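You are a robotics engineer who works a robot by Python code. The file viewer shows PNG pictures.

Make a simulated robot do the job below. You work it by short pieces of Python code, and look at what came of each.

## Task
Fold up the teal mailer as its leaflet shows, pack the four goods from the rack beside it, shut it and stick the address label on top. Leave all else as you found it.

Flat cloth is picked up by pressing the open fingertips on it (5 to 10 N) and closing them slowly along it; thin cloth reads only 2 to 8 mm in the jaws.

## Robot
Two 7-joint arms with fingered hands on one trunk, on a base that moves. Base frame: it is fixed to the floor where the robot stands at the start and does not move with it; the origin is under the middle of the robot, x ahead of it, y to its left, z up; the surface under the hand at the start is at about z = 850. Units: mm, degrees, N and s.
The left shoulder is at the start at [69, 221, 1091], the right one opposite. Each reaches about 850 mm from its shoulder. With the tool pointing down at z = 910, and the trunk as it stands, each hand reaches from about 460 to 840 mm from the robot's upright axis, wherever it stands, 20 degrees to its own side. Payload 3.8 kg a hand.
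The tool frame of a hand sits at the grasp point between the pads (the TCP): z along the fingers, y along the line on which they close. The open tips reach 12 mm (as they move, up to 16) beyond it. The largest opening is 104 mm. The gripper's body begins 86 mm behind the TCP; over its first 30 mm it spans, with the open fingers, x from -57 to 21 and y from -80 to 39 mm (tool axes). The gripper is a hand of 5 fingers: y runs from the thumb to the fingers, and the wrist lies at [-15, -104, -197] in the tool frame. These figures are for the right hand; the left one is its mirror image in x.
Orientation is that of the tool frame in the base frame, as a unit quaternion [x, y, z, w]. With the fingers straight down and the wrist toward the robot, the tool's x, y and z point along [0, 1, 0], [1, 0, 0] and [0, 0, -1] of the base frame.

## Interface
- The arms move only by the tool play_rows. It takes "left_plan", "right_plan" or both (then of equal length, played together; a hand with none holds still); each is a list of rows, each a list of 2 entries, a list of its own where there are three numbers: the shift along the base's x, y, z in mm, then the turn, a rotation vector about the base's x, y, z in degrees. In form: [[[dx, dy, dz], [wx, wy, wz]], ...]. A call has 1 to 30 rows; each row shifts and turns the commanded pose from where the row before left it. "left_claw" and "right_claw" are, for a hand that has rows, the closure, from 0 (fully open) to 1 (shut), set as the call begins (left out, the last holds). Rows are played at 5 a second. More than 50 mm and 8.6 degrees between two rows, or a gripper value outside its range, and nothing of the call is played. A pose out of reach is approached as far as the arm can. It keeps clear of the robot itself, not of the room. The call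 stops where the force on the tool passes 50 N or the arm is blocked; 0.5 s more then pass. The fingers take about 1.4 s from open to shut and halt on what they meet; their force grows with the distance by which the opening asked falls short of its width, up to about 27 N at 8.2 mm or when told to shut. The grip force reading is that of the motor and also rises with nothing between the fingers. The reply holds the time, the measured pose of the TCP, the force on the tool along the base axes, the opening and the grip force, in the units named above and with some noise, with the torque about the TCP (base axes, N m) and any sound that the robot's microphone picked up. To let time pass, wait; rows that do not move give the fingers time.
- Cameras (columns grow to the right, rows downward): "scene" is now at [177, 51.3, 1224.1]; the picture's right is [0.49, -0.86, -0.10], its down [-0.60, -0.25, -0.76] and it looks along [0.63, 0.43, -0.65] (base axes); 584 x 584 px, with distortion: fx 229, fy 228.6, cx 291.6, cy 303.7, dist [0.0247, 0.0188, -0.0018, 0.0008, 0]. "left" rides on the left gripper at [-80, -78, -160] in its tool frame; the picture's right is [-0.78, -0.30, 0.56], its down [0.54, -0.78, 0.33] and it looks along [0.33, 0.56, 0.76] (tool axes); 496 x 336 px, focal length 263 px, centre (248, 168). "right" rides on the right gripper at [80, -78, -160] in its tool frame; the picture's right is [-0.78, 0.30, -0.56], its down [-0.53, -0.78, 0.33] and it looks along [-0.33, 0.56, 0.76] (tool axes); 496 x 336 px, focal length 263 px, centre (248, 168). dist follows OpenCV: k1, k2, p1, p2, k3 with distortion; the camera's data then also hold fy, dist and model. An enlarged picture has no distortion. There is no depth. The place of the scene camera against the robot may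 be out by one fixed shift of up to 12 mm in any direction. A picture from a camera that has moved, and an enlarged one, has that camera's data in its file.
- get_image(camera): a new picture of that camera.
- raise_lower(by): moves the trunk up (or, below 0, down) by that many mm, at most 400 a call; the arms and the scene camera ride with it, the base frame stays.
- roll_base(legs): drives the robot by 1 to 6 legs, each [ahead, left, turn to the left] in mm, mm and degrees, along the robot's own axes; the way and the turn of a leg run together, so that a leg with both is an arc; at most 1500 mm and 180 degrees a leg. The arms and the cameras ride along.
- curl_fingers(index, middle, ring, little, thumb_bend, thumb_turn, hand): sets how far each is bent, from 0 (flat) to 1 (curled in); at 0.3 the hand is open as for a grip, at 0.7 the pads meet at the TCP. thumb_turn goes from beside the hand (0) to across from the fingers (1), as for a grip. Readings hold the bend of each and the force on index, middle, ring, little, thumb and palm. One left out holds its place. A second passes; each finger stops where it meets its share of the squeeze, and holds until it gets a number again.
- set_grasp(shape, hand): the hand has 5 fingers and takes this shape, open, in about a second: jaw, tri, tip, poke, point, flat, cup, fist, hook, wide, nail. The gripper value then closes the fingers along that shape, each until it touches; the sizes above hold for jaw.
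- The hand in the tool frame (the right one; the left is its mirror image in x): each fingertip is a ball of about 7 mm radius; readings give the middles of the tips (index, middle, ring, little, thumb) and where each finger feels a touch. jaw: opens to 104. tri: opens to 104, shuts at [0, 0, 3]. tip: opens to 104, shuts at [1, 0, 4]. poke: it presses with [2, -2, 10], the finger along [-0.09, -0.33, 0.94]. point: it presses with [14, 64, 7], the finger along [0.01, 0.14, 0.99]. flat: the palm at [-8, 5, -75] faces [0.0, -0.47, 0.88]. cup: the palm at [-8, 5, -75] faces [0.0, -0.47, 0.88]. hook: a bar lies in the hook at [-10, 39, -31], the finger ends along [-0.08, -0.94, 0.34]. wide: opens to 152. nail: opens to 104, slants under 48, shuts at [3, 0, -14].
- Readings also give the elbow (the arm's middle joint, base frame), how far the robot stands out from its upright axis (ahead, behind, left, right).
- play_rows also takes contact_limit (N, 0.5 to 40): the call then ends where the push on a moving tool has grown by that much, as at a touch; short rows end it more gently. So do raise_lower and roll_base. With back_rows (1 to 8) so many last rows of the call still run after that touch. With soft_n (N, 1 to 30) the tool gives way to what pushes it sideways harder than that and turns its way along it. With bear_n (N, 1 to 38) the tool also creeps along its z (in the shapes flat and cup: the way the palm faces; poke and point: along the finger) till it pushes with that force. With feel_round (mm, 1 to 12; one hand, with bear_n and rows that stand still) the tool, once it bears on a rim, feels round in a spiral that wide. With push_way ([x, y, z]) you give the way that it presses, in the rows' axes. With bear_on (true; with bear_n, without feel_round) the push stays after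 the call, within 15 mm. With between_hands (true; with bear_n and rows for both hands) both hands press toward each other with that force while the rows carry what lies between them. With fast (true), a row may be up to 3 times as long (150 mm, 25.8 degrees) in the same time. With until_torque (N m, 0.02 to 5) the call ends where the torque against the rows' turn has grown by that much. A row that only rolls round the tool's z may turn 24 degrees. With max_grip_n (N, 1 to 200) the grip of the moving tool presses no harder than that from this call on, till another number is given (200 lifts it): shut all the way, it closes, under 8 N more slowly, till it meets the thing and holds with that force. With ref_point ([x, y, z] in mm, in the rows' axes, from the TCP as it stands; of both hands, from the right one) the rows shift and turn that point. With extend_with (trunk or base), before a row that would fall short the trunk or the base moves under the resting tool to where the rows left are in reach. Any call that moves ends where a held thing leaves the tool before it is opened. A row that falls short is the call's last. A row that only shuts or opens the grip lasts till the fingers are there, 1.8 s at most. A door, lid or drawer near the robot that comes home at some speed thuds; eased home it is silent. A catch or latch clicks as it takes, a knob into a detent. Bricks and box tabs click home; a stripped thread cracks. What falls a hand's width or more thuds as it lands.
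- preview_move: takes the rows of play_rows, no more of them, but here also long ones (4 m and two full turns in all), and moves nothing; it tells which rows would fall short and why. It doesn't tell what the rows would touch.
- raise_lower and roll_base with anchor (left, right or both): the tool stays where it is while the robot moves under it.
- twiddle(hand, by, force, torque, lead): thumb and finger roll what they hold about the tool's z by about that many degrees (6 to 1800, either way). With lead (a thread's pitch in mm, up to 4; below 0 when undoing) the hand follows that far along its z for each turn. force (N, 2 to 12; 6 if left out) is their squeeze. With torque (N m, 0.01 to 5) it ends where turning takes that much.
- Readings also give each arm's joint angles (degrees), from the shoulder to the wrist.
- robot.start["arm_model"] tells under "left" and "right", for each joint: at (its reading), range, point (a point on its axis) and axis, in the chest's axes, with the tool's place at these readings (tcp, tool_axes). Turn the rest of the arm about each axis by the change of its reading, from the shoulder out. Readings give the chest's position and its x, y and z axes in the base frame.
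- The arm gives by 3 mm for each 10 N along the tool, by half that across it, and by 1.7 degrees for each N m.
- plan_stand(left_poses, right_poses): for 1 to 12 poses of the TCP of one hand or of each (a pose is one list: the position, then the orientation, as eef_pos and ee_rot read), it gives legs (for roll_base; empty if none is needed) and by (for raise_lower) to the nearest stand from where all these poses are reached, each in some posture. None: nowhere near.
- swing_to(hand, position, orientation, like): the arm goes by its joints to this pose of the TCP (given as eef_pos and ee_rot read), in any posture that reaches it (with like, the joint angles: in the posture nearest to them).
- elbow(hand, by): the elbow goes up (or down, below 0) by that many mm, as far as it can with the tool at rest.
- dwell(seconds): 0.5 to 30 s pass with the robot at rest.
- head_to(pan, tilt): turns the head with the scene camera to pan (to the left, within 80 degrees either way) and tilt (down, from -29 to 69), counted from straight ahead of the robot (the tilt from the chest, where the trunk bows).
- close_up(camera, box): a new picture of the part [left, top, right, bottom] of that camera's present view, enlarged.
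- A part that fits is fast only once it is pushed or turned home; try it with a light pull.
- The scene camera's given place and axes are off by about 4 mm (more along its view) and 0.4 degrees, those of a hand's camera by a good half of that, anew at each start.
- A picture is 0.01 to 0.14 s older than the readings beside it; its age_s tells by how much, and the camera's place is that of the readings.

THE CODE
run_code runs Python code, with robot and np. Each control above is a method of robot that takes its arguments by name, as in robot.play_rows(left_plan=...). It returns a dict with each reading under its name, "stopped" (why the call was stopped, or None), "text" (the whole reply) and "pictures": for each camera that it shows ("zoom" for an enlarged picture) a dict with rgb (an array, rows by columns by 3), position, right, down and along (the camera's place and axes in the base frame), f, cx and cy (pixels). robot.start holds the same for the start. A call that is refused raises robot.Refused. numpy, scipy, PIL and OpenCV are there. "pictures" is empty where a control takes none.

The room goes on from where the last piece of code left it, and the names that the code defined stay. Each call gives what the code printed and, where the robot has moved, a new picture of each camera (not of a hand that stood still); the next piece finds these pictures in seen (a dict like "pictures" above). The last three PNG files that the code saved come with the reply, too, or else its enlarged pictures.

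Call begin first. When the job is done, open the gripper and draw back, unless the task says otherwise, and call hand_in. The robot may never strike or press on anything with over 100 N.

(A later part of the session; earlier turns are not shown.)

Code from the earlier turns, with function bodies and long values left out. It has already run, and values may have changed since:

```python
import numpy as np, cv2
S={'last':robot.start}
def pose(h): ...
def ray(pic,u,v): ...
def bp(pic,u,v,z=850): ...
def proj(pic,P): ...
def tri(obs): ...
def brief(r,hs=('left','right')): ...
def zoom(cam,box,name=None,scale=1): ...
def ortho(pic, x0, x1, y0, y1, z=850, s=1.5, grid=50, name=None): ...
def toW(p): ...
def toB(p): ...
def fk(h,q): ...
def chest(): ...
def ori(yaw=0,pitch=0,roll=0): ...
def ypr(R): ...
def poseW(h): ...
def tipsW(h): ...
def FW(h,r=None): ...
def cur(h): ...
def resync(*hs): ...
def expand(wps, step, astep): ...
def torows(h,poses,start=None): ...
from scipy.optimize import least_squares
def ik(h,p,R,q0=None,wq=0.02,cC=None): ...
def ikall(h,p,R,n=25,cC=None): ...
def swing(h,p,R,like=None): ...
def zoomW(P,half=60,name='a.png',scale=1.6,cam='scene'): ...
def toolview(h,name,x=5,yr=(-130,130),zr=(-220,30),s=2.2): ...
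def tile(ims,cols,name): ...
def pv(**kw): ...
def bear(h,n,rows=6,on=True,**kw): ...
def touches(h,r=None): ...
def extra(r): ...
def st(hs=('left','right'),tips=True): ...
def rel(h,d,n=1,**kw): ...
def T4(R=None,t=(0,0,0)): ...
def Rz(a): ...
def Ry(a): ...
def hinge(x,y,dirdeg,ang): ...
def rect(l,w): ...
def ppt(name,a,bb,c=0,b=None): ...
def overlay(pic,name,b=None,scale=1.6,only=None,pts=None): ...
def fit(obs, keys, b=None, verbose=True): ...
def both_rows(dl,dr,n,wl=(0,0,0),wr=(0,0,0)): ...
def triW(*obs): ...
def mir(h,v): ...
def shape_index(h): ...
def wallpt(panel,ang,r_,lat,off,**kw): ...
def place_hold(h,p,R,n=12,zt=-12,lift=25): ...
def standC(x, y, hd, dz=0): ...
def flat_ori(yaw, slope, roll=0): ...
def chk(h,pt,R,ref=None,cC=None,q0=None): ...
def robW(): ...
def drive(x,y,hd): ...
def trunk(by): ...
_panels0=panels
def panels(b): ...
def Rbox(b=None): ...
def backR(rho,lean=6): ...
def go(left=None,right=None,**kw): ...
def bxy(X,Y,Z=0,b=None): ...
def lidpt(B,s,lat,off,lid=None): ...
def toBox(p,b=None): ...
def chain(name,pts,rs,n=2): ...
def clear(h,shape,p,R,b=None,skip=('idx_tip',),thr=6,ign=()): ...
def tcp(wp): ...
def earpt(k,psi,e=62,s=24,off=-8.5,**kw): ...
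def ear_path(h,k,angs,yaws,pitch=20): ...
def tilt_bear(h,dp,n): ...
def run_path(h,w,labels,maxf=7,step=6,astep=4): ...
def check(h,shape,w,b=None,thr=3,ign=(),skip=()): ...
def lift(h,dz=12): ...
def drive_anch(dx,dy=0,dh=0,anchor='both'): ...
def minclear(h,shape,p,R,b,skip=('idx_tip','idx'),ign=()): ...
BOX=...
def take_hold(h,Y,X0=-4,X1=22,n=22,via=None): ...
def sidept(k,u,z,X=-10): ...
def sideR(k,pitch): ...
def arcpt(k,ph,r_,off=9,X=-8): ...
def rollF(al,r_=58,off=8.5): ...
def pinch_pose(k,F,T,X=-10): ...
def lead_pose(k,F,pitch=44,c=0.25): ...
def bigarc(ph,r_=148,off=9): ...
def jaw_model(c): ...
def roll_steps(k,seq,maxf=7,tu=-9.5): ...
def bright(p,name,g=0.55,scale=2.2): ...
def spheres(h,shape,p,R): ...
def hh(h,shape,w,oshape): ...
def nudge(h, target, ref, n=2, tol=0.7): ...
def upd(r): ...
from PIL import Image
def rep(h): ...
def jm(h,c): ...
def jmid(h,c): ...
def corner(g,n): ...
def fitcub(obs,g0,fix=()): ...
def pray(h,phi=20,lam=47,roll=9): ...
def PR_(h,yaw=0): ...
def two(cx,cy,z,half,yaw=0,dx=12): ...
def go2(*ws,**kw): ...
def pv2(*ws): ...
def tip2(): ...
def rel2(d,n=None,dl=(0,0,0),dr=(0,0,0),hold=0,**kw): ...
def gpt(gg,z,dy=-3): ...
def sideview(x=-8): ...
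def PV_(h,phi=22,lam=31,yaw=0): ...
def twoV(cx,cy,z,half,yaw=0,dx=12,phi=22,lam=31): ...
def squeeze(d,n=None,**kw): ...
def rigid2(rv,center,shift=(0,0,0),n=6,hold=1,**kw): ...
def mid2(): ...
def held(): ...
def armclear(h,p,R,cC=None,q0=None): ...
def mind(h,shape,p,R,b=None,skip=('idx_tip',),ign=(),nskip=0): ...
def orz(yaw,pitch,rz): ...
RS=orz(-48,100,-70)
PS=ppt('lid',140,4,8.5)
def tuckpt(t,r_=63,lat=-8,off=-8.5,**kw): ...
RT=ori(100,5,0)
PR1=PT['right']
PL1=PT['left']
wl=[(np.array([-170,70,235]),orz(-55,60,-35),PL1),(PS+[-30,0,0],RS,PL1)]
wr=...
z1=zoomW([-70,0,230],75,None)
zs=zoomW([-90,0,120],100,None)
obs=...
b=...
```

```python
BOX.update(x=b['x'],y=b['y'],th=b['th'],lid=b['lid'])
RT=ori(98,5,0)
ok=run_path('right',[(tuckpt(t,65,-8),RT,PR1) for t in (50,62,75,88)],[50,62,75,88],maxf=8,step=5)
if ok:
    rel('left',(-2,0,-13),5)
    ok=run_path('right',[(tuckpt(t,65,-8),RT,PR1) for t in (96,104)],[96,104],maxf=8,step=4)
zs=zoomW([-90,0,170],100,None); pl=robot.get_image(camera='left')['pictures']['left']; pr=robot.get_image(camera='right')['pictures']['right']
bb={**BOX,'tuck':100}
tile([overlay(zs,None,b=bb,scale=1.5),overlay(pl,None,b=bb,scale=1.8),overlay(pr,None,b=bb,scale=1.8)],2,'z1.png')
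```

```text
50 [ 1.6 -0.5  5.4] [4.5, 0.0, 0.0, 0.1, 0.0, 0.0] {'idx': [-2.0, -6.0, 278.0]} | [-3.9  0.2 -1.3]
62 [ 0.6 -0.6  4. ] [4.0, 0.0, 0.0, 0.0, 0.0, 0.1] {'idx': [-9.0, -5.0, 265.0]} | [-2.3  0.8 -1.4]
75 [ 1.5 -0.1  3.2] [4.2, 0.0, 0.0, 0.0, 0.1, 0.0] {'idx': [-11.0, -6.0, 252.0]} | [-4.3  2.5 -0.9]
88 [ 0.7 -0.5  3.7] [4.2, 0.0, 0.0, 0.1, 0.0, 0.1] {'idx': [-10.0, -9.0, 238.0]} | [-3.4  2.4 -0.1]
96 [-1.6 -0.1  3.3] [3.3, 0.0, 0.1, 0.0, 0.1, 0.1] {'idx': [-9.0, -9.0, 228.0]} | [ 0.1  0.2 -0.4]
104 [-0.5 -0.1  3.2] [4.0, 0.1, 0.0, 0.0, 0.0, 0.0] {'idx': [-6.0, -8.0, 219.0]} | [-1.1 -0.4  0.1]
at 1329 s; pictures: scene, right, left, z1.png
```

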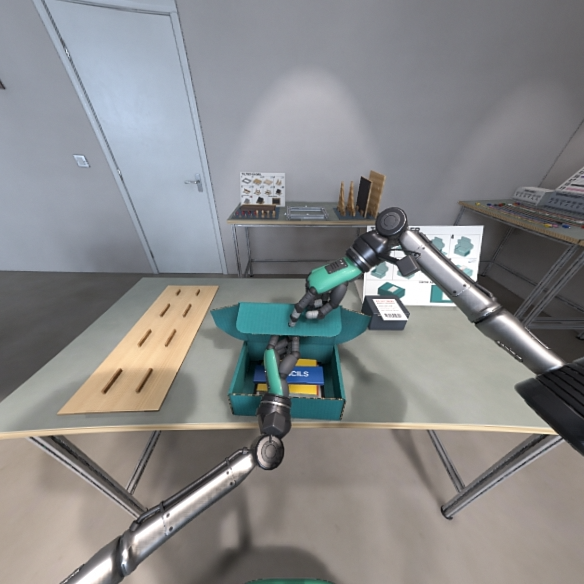

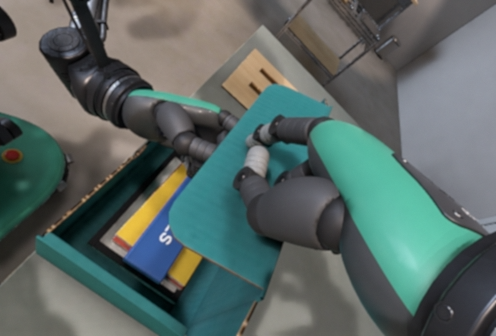

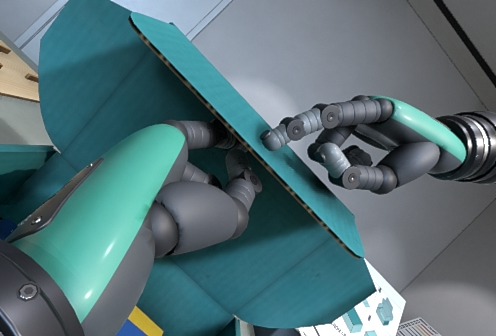

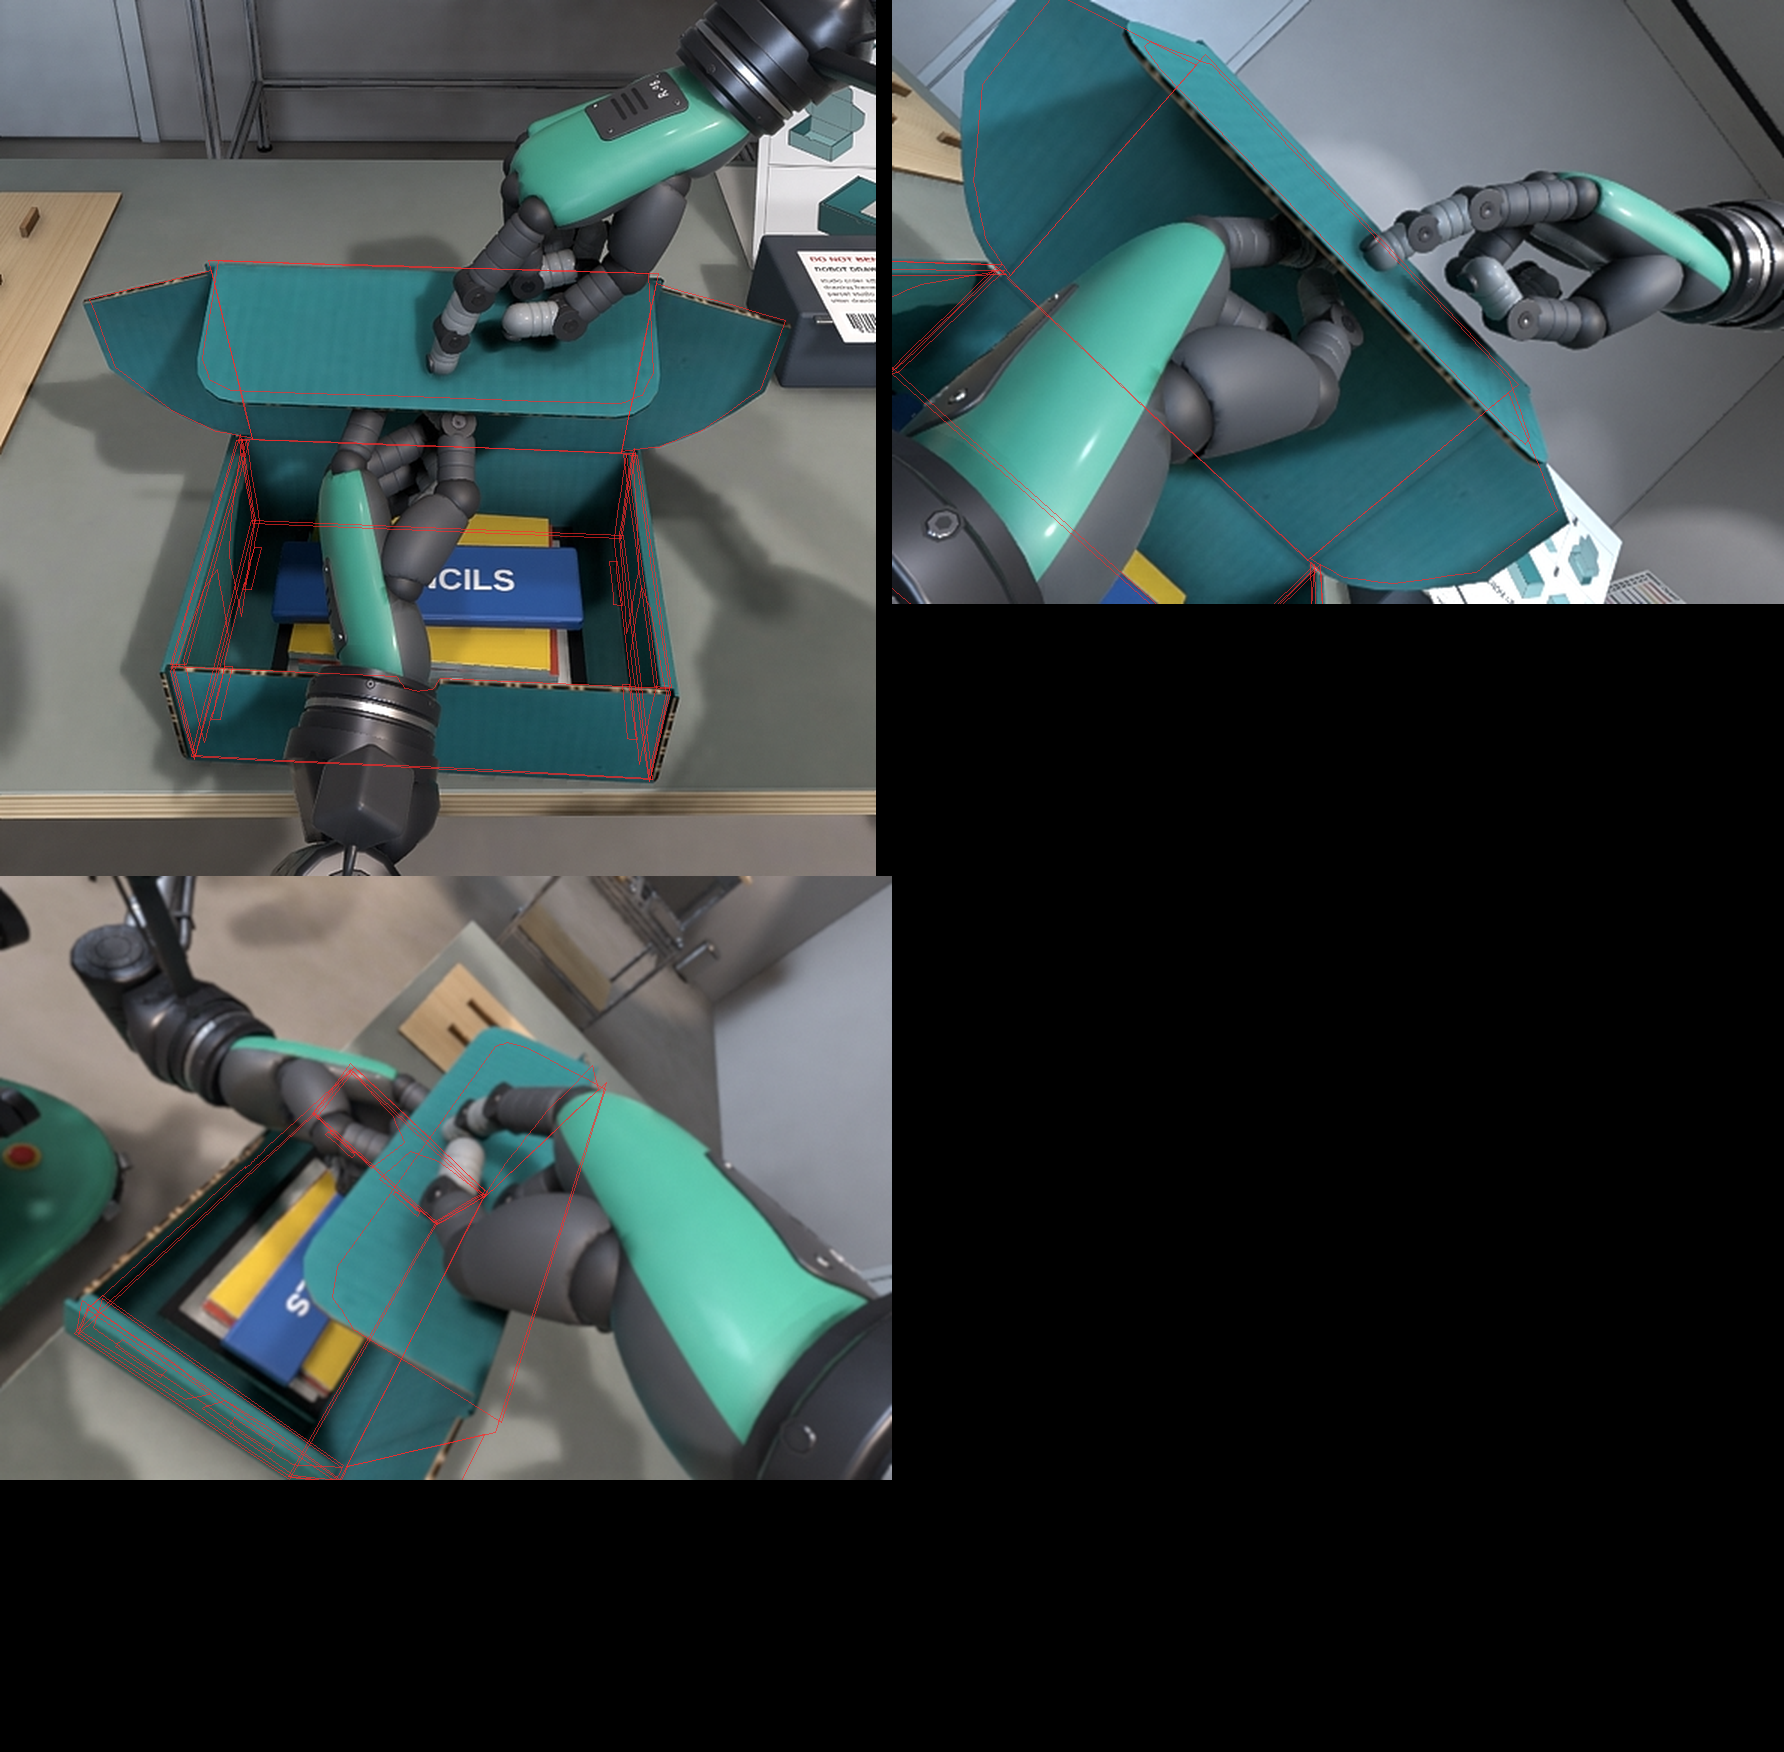

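```python
def linedist(pic,s,A,B,uv):
    a,b_=proj(pic,toB(np.array([A,B])))*s; d=(b_-a)/np.linalg.norm(b_-a); return (uv[0]-a[0])*d[1]-(uv[1]-a[1])*d[0]
def f(x):
    lid,Ll,tau,Lt,hw=x; bb={**BOX,'lid':lid}
    M=panels(bb)['lid'][0]; P=lambda a,b_,c:(M@np.array([a,b_,c,1.]))[:3]
    t=np.radians(tau); A=P(Ll+Lt*np.cos(t),90,Lt*np.sin(t)); B=P(Ll+Lt*np.cos(t),-90,Lt*np.sin(t)); o=[]
    for pic,s,uv in [(zs,1.5,(232,402)),(zs,1.5,(625,417)),(pl,1.8,(268,80)),(pl,1.8,(608,428)),(pr,1.8,(455,172)),(pr,1.8,(308,376))]: o.append(linedist(pic,s,A,B,uv))
    for pic,s,sg,uv in [(zs,1.5,1,(208,264)),(zs,1.5,-1,(661,275)),(pl,1.8,1,(310,42)),(pl,1.8,-1,(637,388)),(pr,1.8,-1,(472,539))]: o+=list(proj(pic,toB(P(Ll,sg*hw,-1)))[0]*s-uv)
    return np.array(o)
s_=least_squares(f,[10,159,100,78,117]); print(s_.x.round(1),s_.fun.round())
```

```text
[ 13.7 162.8  99.5  75.4 115.6] [  8.   7.  -5.  -2. -13.  -1.  -4.   5.   1.   7.   2.   0.   0.  -2.   6.   1.]
at 1329 s; pictures: none, as the robot has not moved
```

```python
ok=run_path('right',[(tuckpt(t,65,-8),RT,PR1) for t in (85,68,50)],[85,68,50],maxf=8,step=5)
wr=[(tuckpt(50,65,-8)+[-15,-10,35],RT,PR1),(np.array([-130,-230,310]),ori(88,20),PR1)]
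wl=[(PS+[-60,15,-8],RS,PL1),(np.array([-160,150,215]),orz(-62,65,-35),PL1),(np.array([-150,240,200]),ori(-75,35),PL1)]
BOX.update(tuck=68,lid=5)
print(check('right','point',wr,thr=5),check('left','point',wl,thr=5))
if pv(right=wr): go(right=wr,step=15)
if pv(left=wl): go(left=wl,step=15,astep=6)
zs=zoomW([-70,0,170],100,None); pl=robot.get_image(camera='left')['pictures']['left']; pr=robot.get_image(camera='right')['pictures']['right']
tile([overlay(zs,None,scale=1.5),overlay(pl,None,scale=1.8),overlay(pr,None,scale=1.8)],2,'z1.png')
```

```text
85 [-0.5  0.8  1. ] [1.4, 0.0, 0.1, 0.0, 0.0, 0.0] {'idx': [-9.0, -10.0, 237.0]} | [ 0.3 -0.8 -0.9]
68 [0.4 0.2 0.7] [0.5, 0.0, 0.1, 0.0, 0.0, 0.0] {'idx': [-6.0, -12.0, 254.0]} | [-0.  -0.9 -0.1]
50 [0.3 0.4 0. ] [0.1, 0.0, 0.0, 0.0, 0.1, 0.1] {} | [ 0.6 -0.9  0.3]
CHK 23 {}
CHK 28 {}
{} {}
PV 7 rows: every row is in reach
PV 16 rows: every row is in reach
at 1342 s; pictures: scene, right, left, z1.png
```

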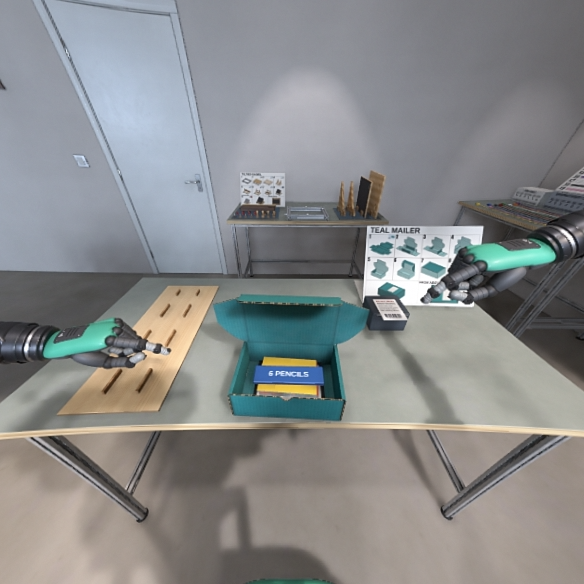

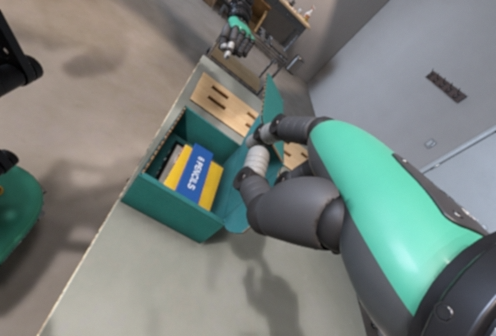

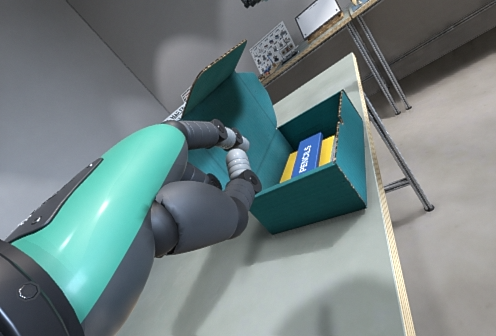

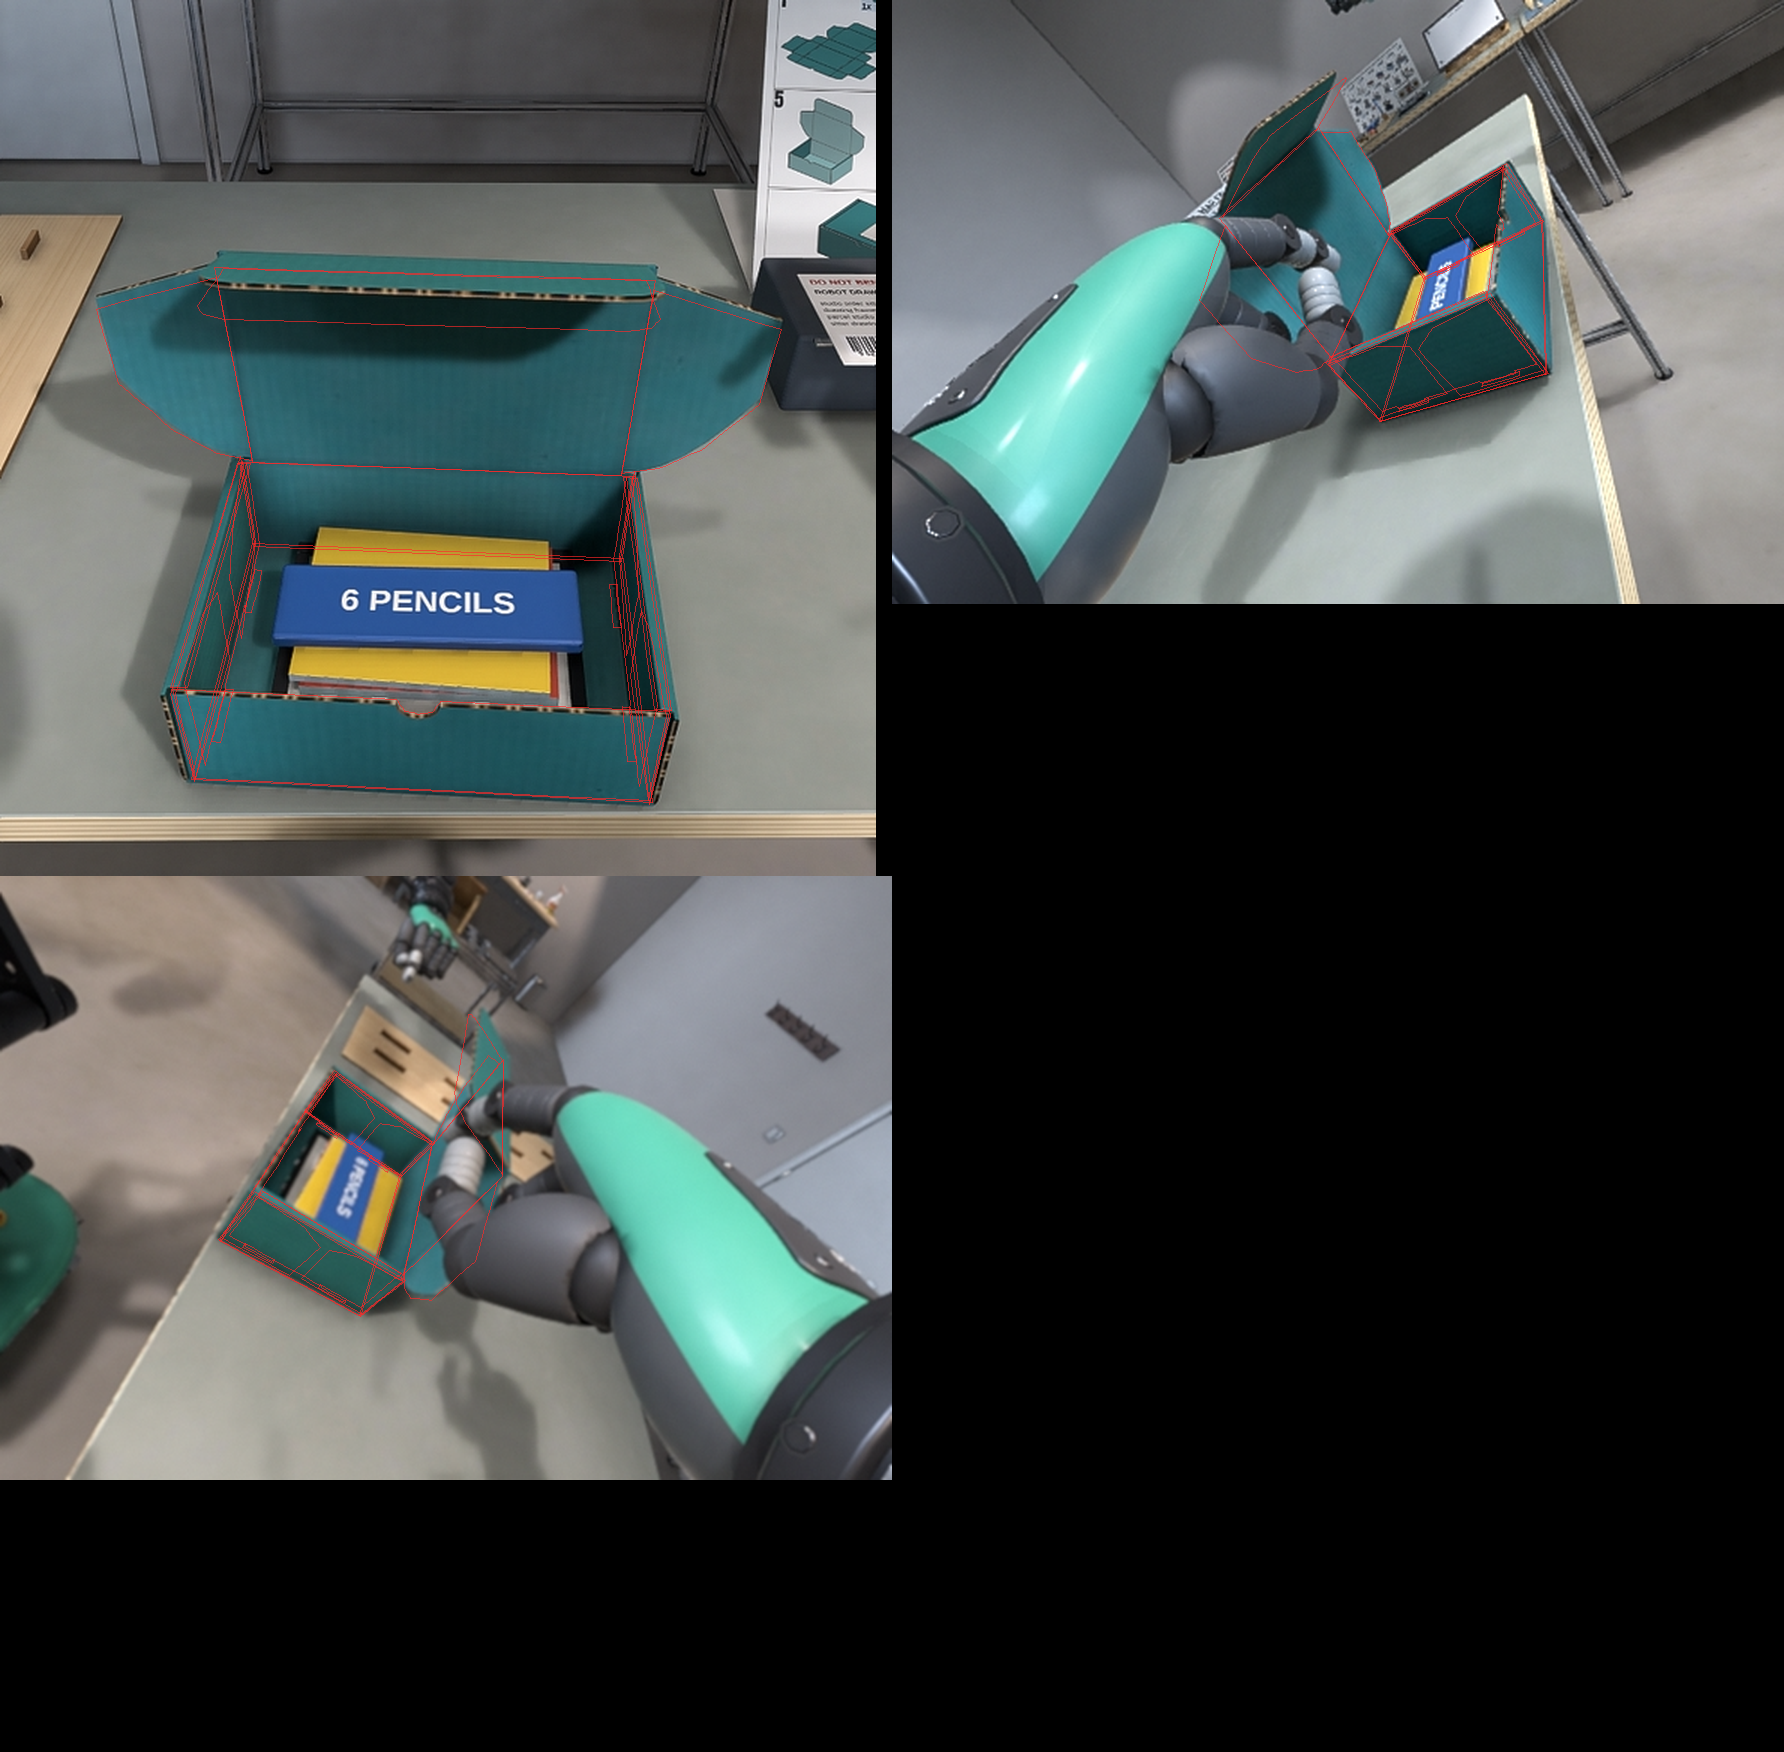

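```python
BOX.update(tuck=58,lid=3.5)
def dfpt(k,ps,e=50,s=55,off=-8.5,**kw): return ppt(k,e,-s if k=='DL' else s,off,{**BOX,k:ps,**kw})
print([toBox(dfpt('DL',t)).round().tolist() for t in (0,45,90,135)])
cC=standC(-535,0,0,80)
for yaw in (-85,-95,-105):
  for pitch in (15,30,45):
    R=Rbox()*ori(yaw,pitch); dd=[]
    for t in (0,25,50,90,115,138):
        p=dfpt('DL',t)-R.apply(PL1); dd.append(mind('left','point',p,R,b={**BOX,'DL':t},nskip=2))
    q,e,P=ik('left',dfpt('DL',0)-R.apply(PL1),R,[60,35,-30,70,90,-80,-50],cC=cC)
    print(yaw,pitch,[(float(a),b_) for a,b_ in dd],np.round(q).astype(int).tolist(),round(e),P[3].round())
print(chk('right',bxy(-52,-123.5,56),sideR('R',0),cC=cC))
```

```text
[[87.0, 166.0, 137.0], [49.0, 157.0, 135.0], [29.0, 124.0, 134.0], [37.0, 86.0, 134.0]]
-85 15 [(1.0, 'idx-DL'), (6.4, 'idx-DL'), (10.3, 'idx-DL'), (11.9, 'idx-DL'), (9.7, 'idx-DL'), (5.8, 'idx-DL')] [58, 39, -27, 69, 99, -95, -71] 0 [-290.  393.  200.]
-85 30 [(0.3, 'idx-DL'), (8.1, 'idx-DL'), (14.1, 'idx-DL'), (17.5, 'idx-DL'), (15.1, 'idx-DL'), (10.1, 'idx-DL')] [52, 35, -19, 62, 107, -95, -78] 0 [-297.  382.  176.]
-85 45 [(-0.2, 'idx-DL'), (9.3, 'idx-DL'), (17.0, 'idx-DL'), (21.8, 'idx-DL'), (19.3, 'idx-DL'), (13.6, 'idx-DL')] [49, 30, -13, 53, 113, -97, -86] 0 [-296.  361.  157.]
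-95 15 [(3.3, 'idx-DL'), (8.3, 'idx-DL'), (11.5, 'idx-DL'), (11.5, 'idx-DL'), (8.4, 'idx-DL'), (3.9, 'idx-DL')] [67, 32, -31, 54, 98, -104, -82] 0 [-258.  365.  222.]
-95 30 [(3.5, 'idx-DL'), (10.9, 'idx-DL'), (15.9, 'idx-DL'), (17.1, 'idx-DL'), (13.4, 'idx-DL'), (7.5, 'idx-DL')] [65, 29, -24, 43, 104, -106, -89] 0 [-255.  351.  210.]
-95 45 [(3.7, 'idx-DL'), (12.7, 'idx-DL'), (19.3, 'idx-DL'), (21.5, 'idx-DL'), (17.3, 'idx-DL'), (10.4, 'idx-DL')] [68, 23, -19, 22, 106, -111, -100] 0 [-238.  326.  221.]
-105 15 [(5.5, 'idx-DL'), (9.9, 'idx-DL'), (12.3, 'idx-DL'), (10.8, 'idx-DL'), (6.8, 'idx-DL'), (-0.2, 'mid-DL')] [77, 24, -34, 34, 93, -111, -96] 0 [-226.  326.  258.]
-105 30 [(6.7, 'idx-DL'), (13.3, 'idx-DL'), (17.2, 'idx-DL'), (16.2, 'idx-DL'), (11.2, 'idx-DL'), (4.7, 'mid-DL')] [84, 21, -65, 11, 129, -112, -109] 9 [-214.  301.  278.]
-105 45 [(7.5, 'idx-DL'), (15.8, 'idx-DL'), (21.0, 'idx-DL'), (20.4, 'idx-DL'), (14.7, 'idx-DL'), (6.0, 'mid-DL')] [81, 24, -84, 14, 161, -112, -111] 27 [-223.  312.  251.]
[46, 57, -46, 120, 90, -71, -38] e=0 elbow [-361. -453.  201.] wrist [-136. -219.  253.]
at 1342 s; pictures: none, as the robot has not moved
```

```python
trunk(-60); drive(-538,0,0)
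upd(robot.set_grasp(shape='jaw',hand='right')); resync()
Rr=sideR('R',0); J6=jaw_model(0.6)
wr=[(bxy(-62,-150,170),sideR('R',6)),(bxy(-54,-123.5,120),Rr),(bxy(-52,-123.5,58),Rr)]
c=check('right',J6,wr,thr=4)
RD=Rbox()*ori(-93,22)
wl=[(bxy(20,235,150),RD,PL1),(bxy(103,225,140),RD,PL1),(dfpt('DL',0)+[12,0,0],RD,PL1)]
c2=check('left','point',wl,thr=5)
if not c and not c2 and pv(right=wr) and pv(left=wl+[(dfpt('DL',t),RD,PL1) for t in (45,90,138)]):
    go(right=wr[:2],right_claw=0.6,step=15); go(right=wr[2],step=8,contact_limit=3); nudge('right',bxy(-52,-123.5,58),np.zeros(3))
    go(right=cur('right'),right_claw=1,max_grip_n=14,hold=8); rep('right')
    go(left=wl,step=12); nudge('left',dfpt('DL',0)+[12,0,0],PL1)
    zs=zoomW([-70,0,130],105,None); overlay(zs,'z1.png',scale=1.6)
```

```text
chest [-577.3   -0.3  339.2]
robot [-541.7   -0.1   -0.1]
CHK 26 {}
CHK 18 {}
PV 8 rows: every row is in reach
PV 11 rows: left hand would fall short: row 5 (row 5: the arm is stretched; short by 5.0 mm and 0.0 degrees; another posture of the arm reaches the last pose; with extend_with the robot looks for a place from which the rows are in reach)
at 1346 s; pictures: scene, right, left
```

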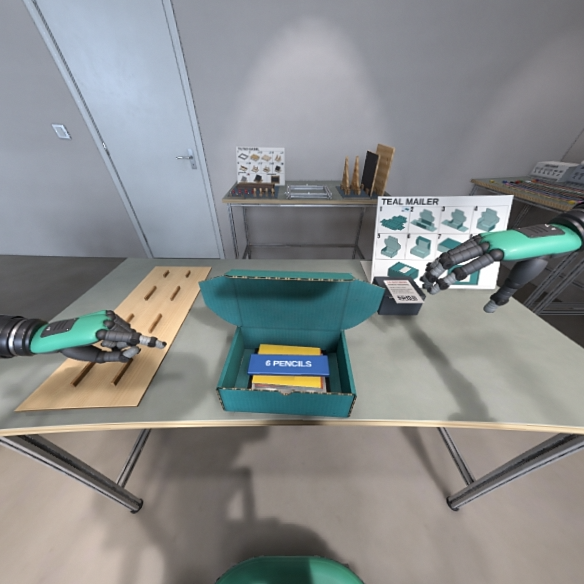

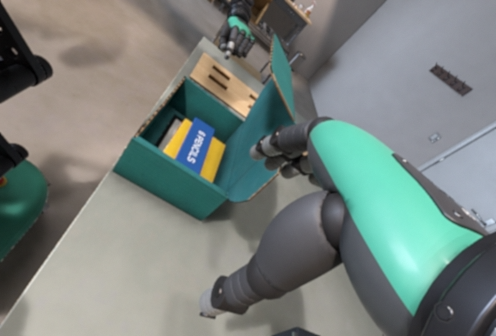

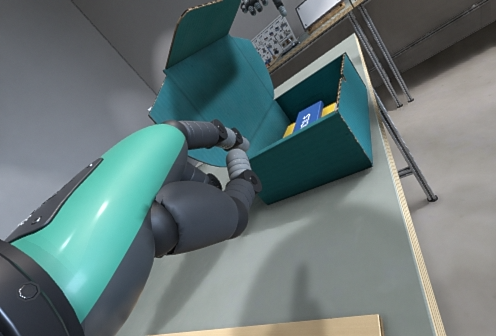

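```python
drive(-526,10,0)
RD=Rbox()*ori(-91,22)
wl=[(bxy(20,230,150),RD,PL1),(bxy(100,215,140),RD,PL1),(dfpt('DL',0)+[12,0,0],RD,PL1)]
c2=check('left','point',wl,thr=5)
if not c and not c2 and pv(right=wr) and pv(left=wl+[(dfpt('DL',t),RD,PL1) for t in (45,90,138)]):
    go(right=wr[:2],right_claw=0.6,step=15); go(right=wr[2],step=8,contact_limit=3); nudge('right',bxy(-52,-123.5,58),np.zeros(3))
    go(right=cur('right'),right_claw=1,max_grip_n=14,hold=8); rep('right')
    go(left=wl,step=12); nudge('left',dfpt('DL',0)+[12,0,0],PL1)
    zs=zoomW([-70,0,130],105,None); overlay(zs,'z1.png',scale=1.6)
```

```text
robot [-521.9    6.8   -0. ]
CHK 17 {}
PV 8 rows: every row is in reach
PV 11 rows: every row is in reach
[-0.6 -0.4  0.6] w 4.6 [5.9, 2.6, 2.2, 2.7, 13.7, 0.0] {'idx': [-57.0, -122.0, 53.0], 'mid': [-41.0, -120.0, 54.0], 'ring': [-25.0, -121.0, 57.0], 'lit': [-8.0, -120.0, 69.0], 'thumb': [-51.0, -130.0, 54.0]} | [-0.3  0.5  0.3]
at 1366 s; pictures: scene, right, left, z1.png
```

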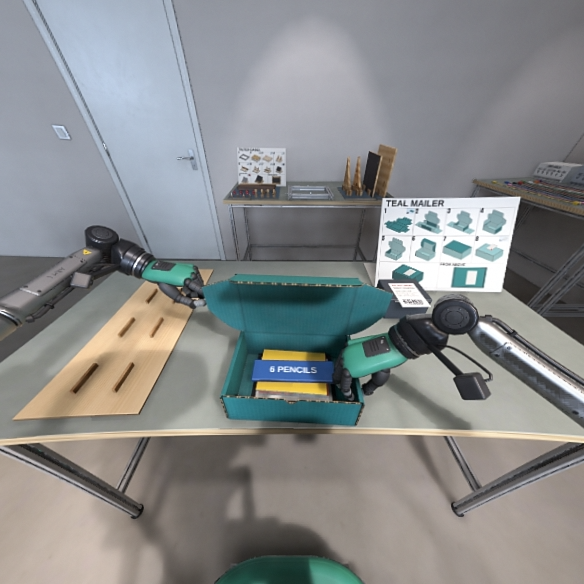

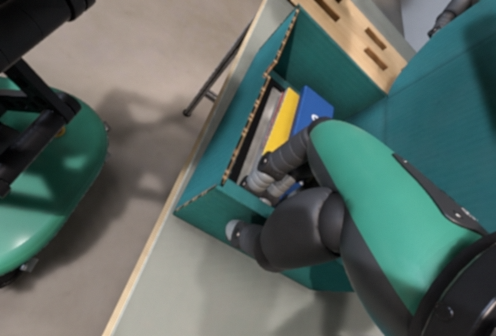

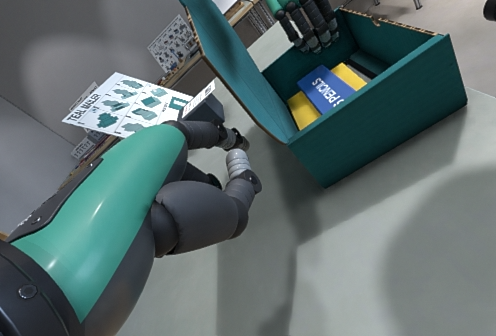

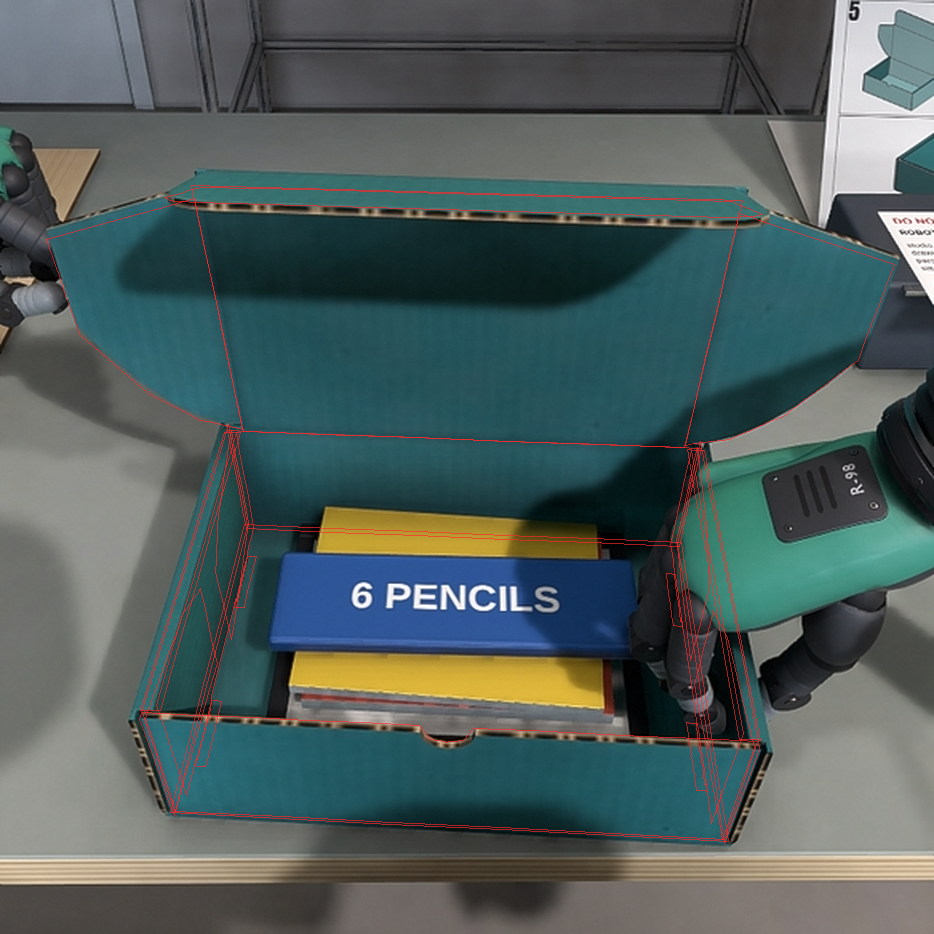

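```python
DY=Rbox().apply([0,2,0])
ok=run_path('left',[(dfpt('DL',t)+DY,RD,PL1) for t in (0,20,40,60,78,95)],[0,20,40,60,78,95],maxf=7,step=5)
zs=zoomW([-70,60,140],80,None); pr=robot.get_image(camera='right')['pictures']['right']; pl=robot.get_image(camera='left')['pictures']['left']
bb={**BOX,'DL':95}
tile([overlay(zs,None,b=bb,scale=1.4),overlay(pl,None,b=bb,scale=1.8)],2,'z1.png')
```

```text
0 [ 0.2 -0.2  0. ] [0.0, 0.0, 0.0, 0.0, 0.0, 0.1] {} | [-1.  -0.2 -0.6]
20 [ 0.9  0.2 -0.1] [1.1, 0.1, 0.0, 0.0, 0.0, 0.0] {'idx': [66.0, 166.0, 134.0]} | [-0.4 -0.   0.7]
40 [1.2 1.3 0. ] [2.6, 0.1, 0.0, 0.0, 0.0, 0.0] {'idx': [51.0, 157.0, 130.0]} | [-2.  -1.5 -0.3]
60 [2.9 3.1 0.1] [3.9, 0.1, 0.0, 0.0, 0.0, 0.0] {'idx': [37.0, 146.0, 131.0]} | [-1.4 -1.7  0.5]
78 [1.7 2.8 0. ] [3.4, 0.0, 0.0, 0.1, 0.1, 0.0] {'idx': [27.0, 131.0, 131.0]} | [-1.3 -3.4  0.2]
95 [1.4 2.6 0.4] [3.6, 0.0, 0.0, 0.1, 0.0, 0.0] {'idx': [33.0, 117.0, 131.0]} | [-0.9 -3.1  0.2]
at 1373 s; pictures: scene, left, z1.png
```

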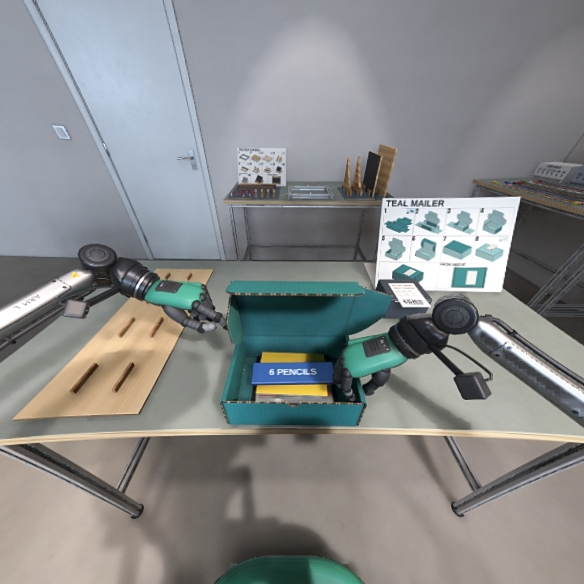

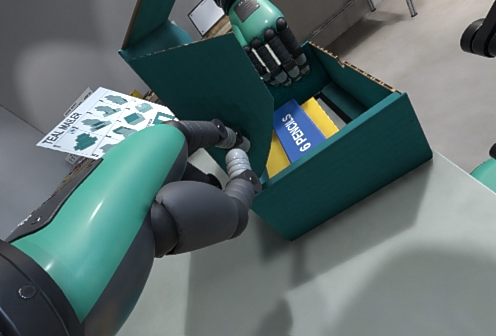

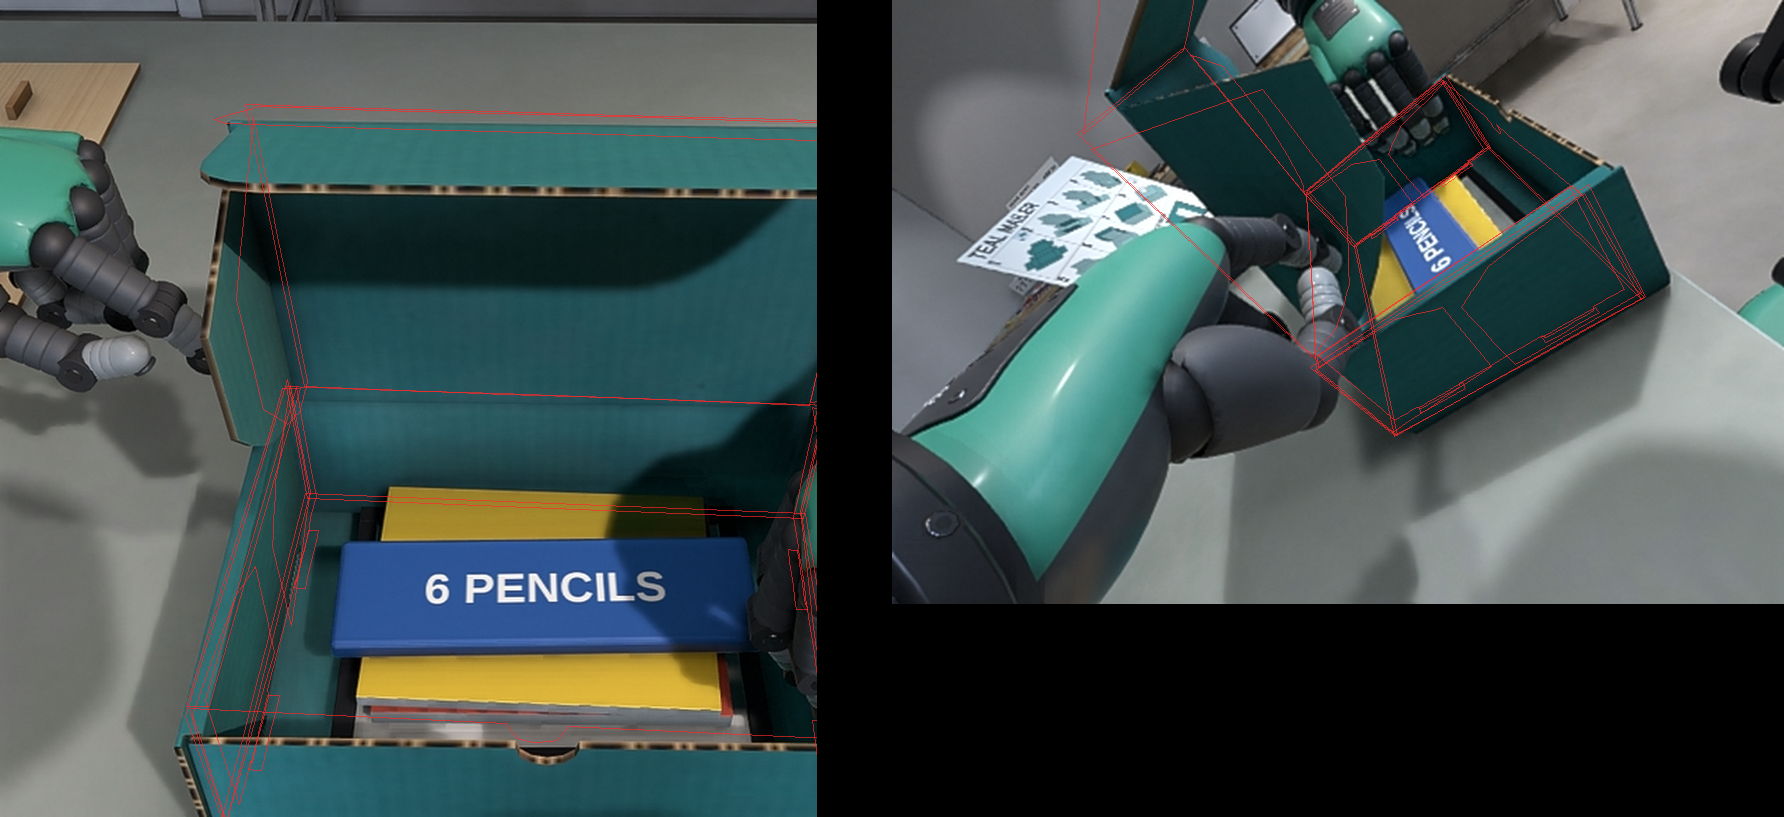

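```python
_p0=_panels0
def _panels1(b):
    Pn=_p0(b); ML=Pn['lid'][0]; df=[(0,2),(22,8),(45,27),(71,68),(71,127),(0,152)]
    Pn['lid']=(ML,rect(160.5,117))
    Pn['DL']=(ML@hinge(0,117.5,90,b['DL']),[(e,-s) for e,s in df]); Pn['DR']=(ML@hinge(0,-117.5,-90,b['DR']),[(e,s) for e,s in df])
    Pn['tuck']=(ML@hinge(160.5,0,0,b['tuck']),[(0,-113),(60,-111),(72,-105),(77,-94),(77,94),(72,105),(60,111),(0,113)])
    return Pn
_panels0=_panels1
obs=[(zs,1.4,[('F',80.5,-124,0,190,740),('F',69,0,0,548,757),('lid',0,117,1.5,305,400),('lid',160.5,117,0,228,123),('DL',71,-68,0,205,335)]),
     (pl,1.8,[('DL',71,-127,-1.5,418,60),('DL',71,-68,-1.5,493,190),('lid',160.5,117,-1.5,214,95),('L',83,82.5,-1.5,728,168),('L',0,82.5,-1.5,778,283),('L',0,-82.5,-1.5,525,432)])]
b=fit(obs,['x','y','th','lid','DL'],b={**BOX,'DL':88})
BOX.update({k:b[k] for k in('x','y','th','lid')})
p,R=poseW('left'); tip=p+R.apply(PL1); print('tip in flap frame',(np.linalg.inv(panels(b)['DL'][0])@np.r_[tip,1])[:3].round())
RD=Rbox()*ori(-91,22)
lids={100:8,112:6,124:3,134:0,140:-1}
print({t:toBox(dfpt('DL',t,e=46,lid=l)).round().tolist() for t,l in lids.items()})
```

```text
{'x': -95.8, 'y': 4.3, 'th': -1.4, 'lid': 4.2, 'DL': 80.3} res px [  2.   3.   1.  13.  -7.   4.   7.  -5.   1.  97. -25.  21. -14.  12. -17.  20. -10.  -1.  -6.   0.  -7.  -1.]
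tip in flap frame [ 39. -54.  -2.]
{100: [28.0, 118.0, 130.0], 112: [31.0, 108.0, 132.0], 124: [36.0, 99.0, 135.0], 134: [43.0, 92.0, 137.0], 140: [47.0, 88.0, 138.0]}
at 1373 s; pictures: none, as the robot has not moved
```

```python
import inspect
print(BOX)
st()
```

```text
{'x': np.float64(-95.8287869920373), 'y': np.float64(4.263717175313346), 'th': np.float64(-1.4053206910474525), 'F': 91.7, 'B': 90, 'FL': 91, 'FR': np.float64(91.19479376188362), 'BL': 95, 'BR': 92, 'L': 90, 'R': 90, 'L1': 85, 'R1': 90, 'L2': 95, 'R2': 90, 'lid': np.float64(4.17440100321163), 'DL': 0, 'DR': 0, 'tuck': 58, 'tilt': 0}
t 1373.3 
  left p [-34.7 186.8 109.3] ypr [-93.8  22.1  -0. ] F [1.4 2.6 0.4] w 0.0 ff [3.6, 0.0, 0.0, 0.1, 0.0, 0.0] q [55, 52, -44, 85, -59, 79, 106]
     idx [-51.8 129.8 133.4] mid [-22.6 214.  159.7] ring [ -8.4 217.4 164.3] lit [  4.9 219.3 167.3] thumb [-52.6 169.1 146.1] touch {'idx': [-49.4, 121.3, 131.1]}
  right p [-145.2 -114.8   57.1] ypr [87.6  0.1  0.2] F [-0.9 -3.1  0.2] w 3.8 ff [4.3, 2.5, 1.9, 3.2, 14.5, 0.0] q [31, 49, -29, 120, 83, -81, -41]
     idx [-150.8 -107.4   53. ] mid [-135.  -107.3   53.8] ring [-117.8 -107.9   57.2] lit [-102.7 -109.    68.5] thumb [-145.2 -127.4   54.2] touch {'idx': [-150.1, -112.2, 53.5], 'mid': [-135.2, -113.2, 55.0], 'ring': [-117.7, -113.4, 56.1], 'lit': [-102.8, -112.2, 68.6], 'thumb': [-147.0, -123.1, 54.4]}
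at 1373 s; pictures: none, as the robot has not moved
```

```python
pic=robot.get_image(camera='scene')['pictures']['scene']
Image.fromarray(pic['rgb']).resize((1000,1000),Image.LANCZOS).save('s.png')
z=zoomW(bxy(60,0,80),half=110,name='a.png',scale=1.6)
overlay(z,'b.png',scale=1.6)
```

```text
at 1373 s; pictures: s.png, a.png, b.png
```

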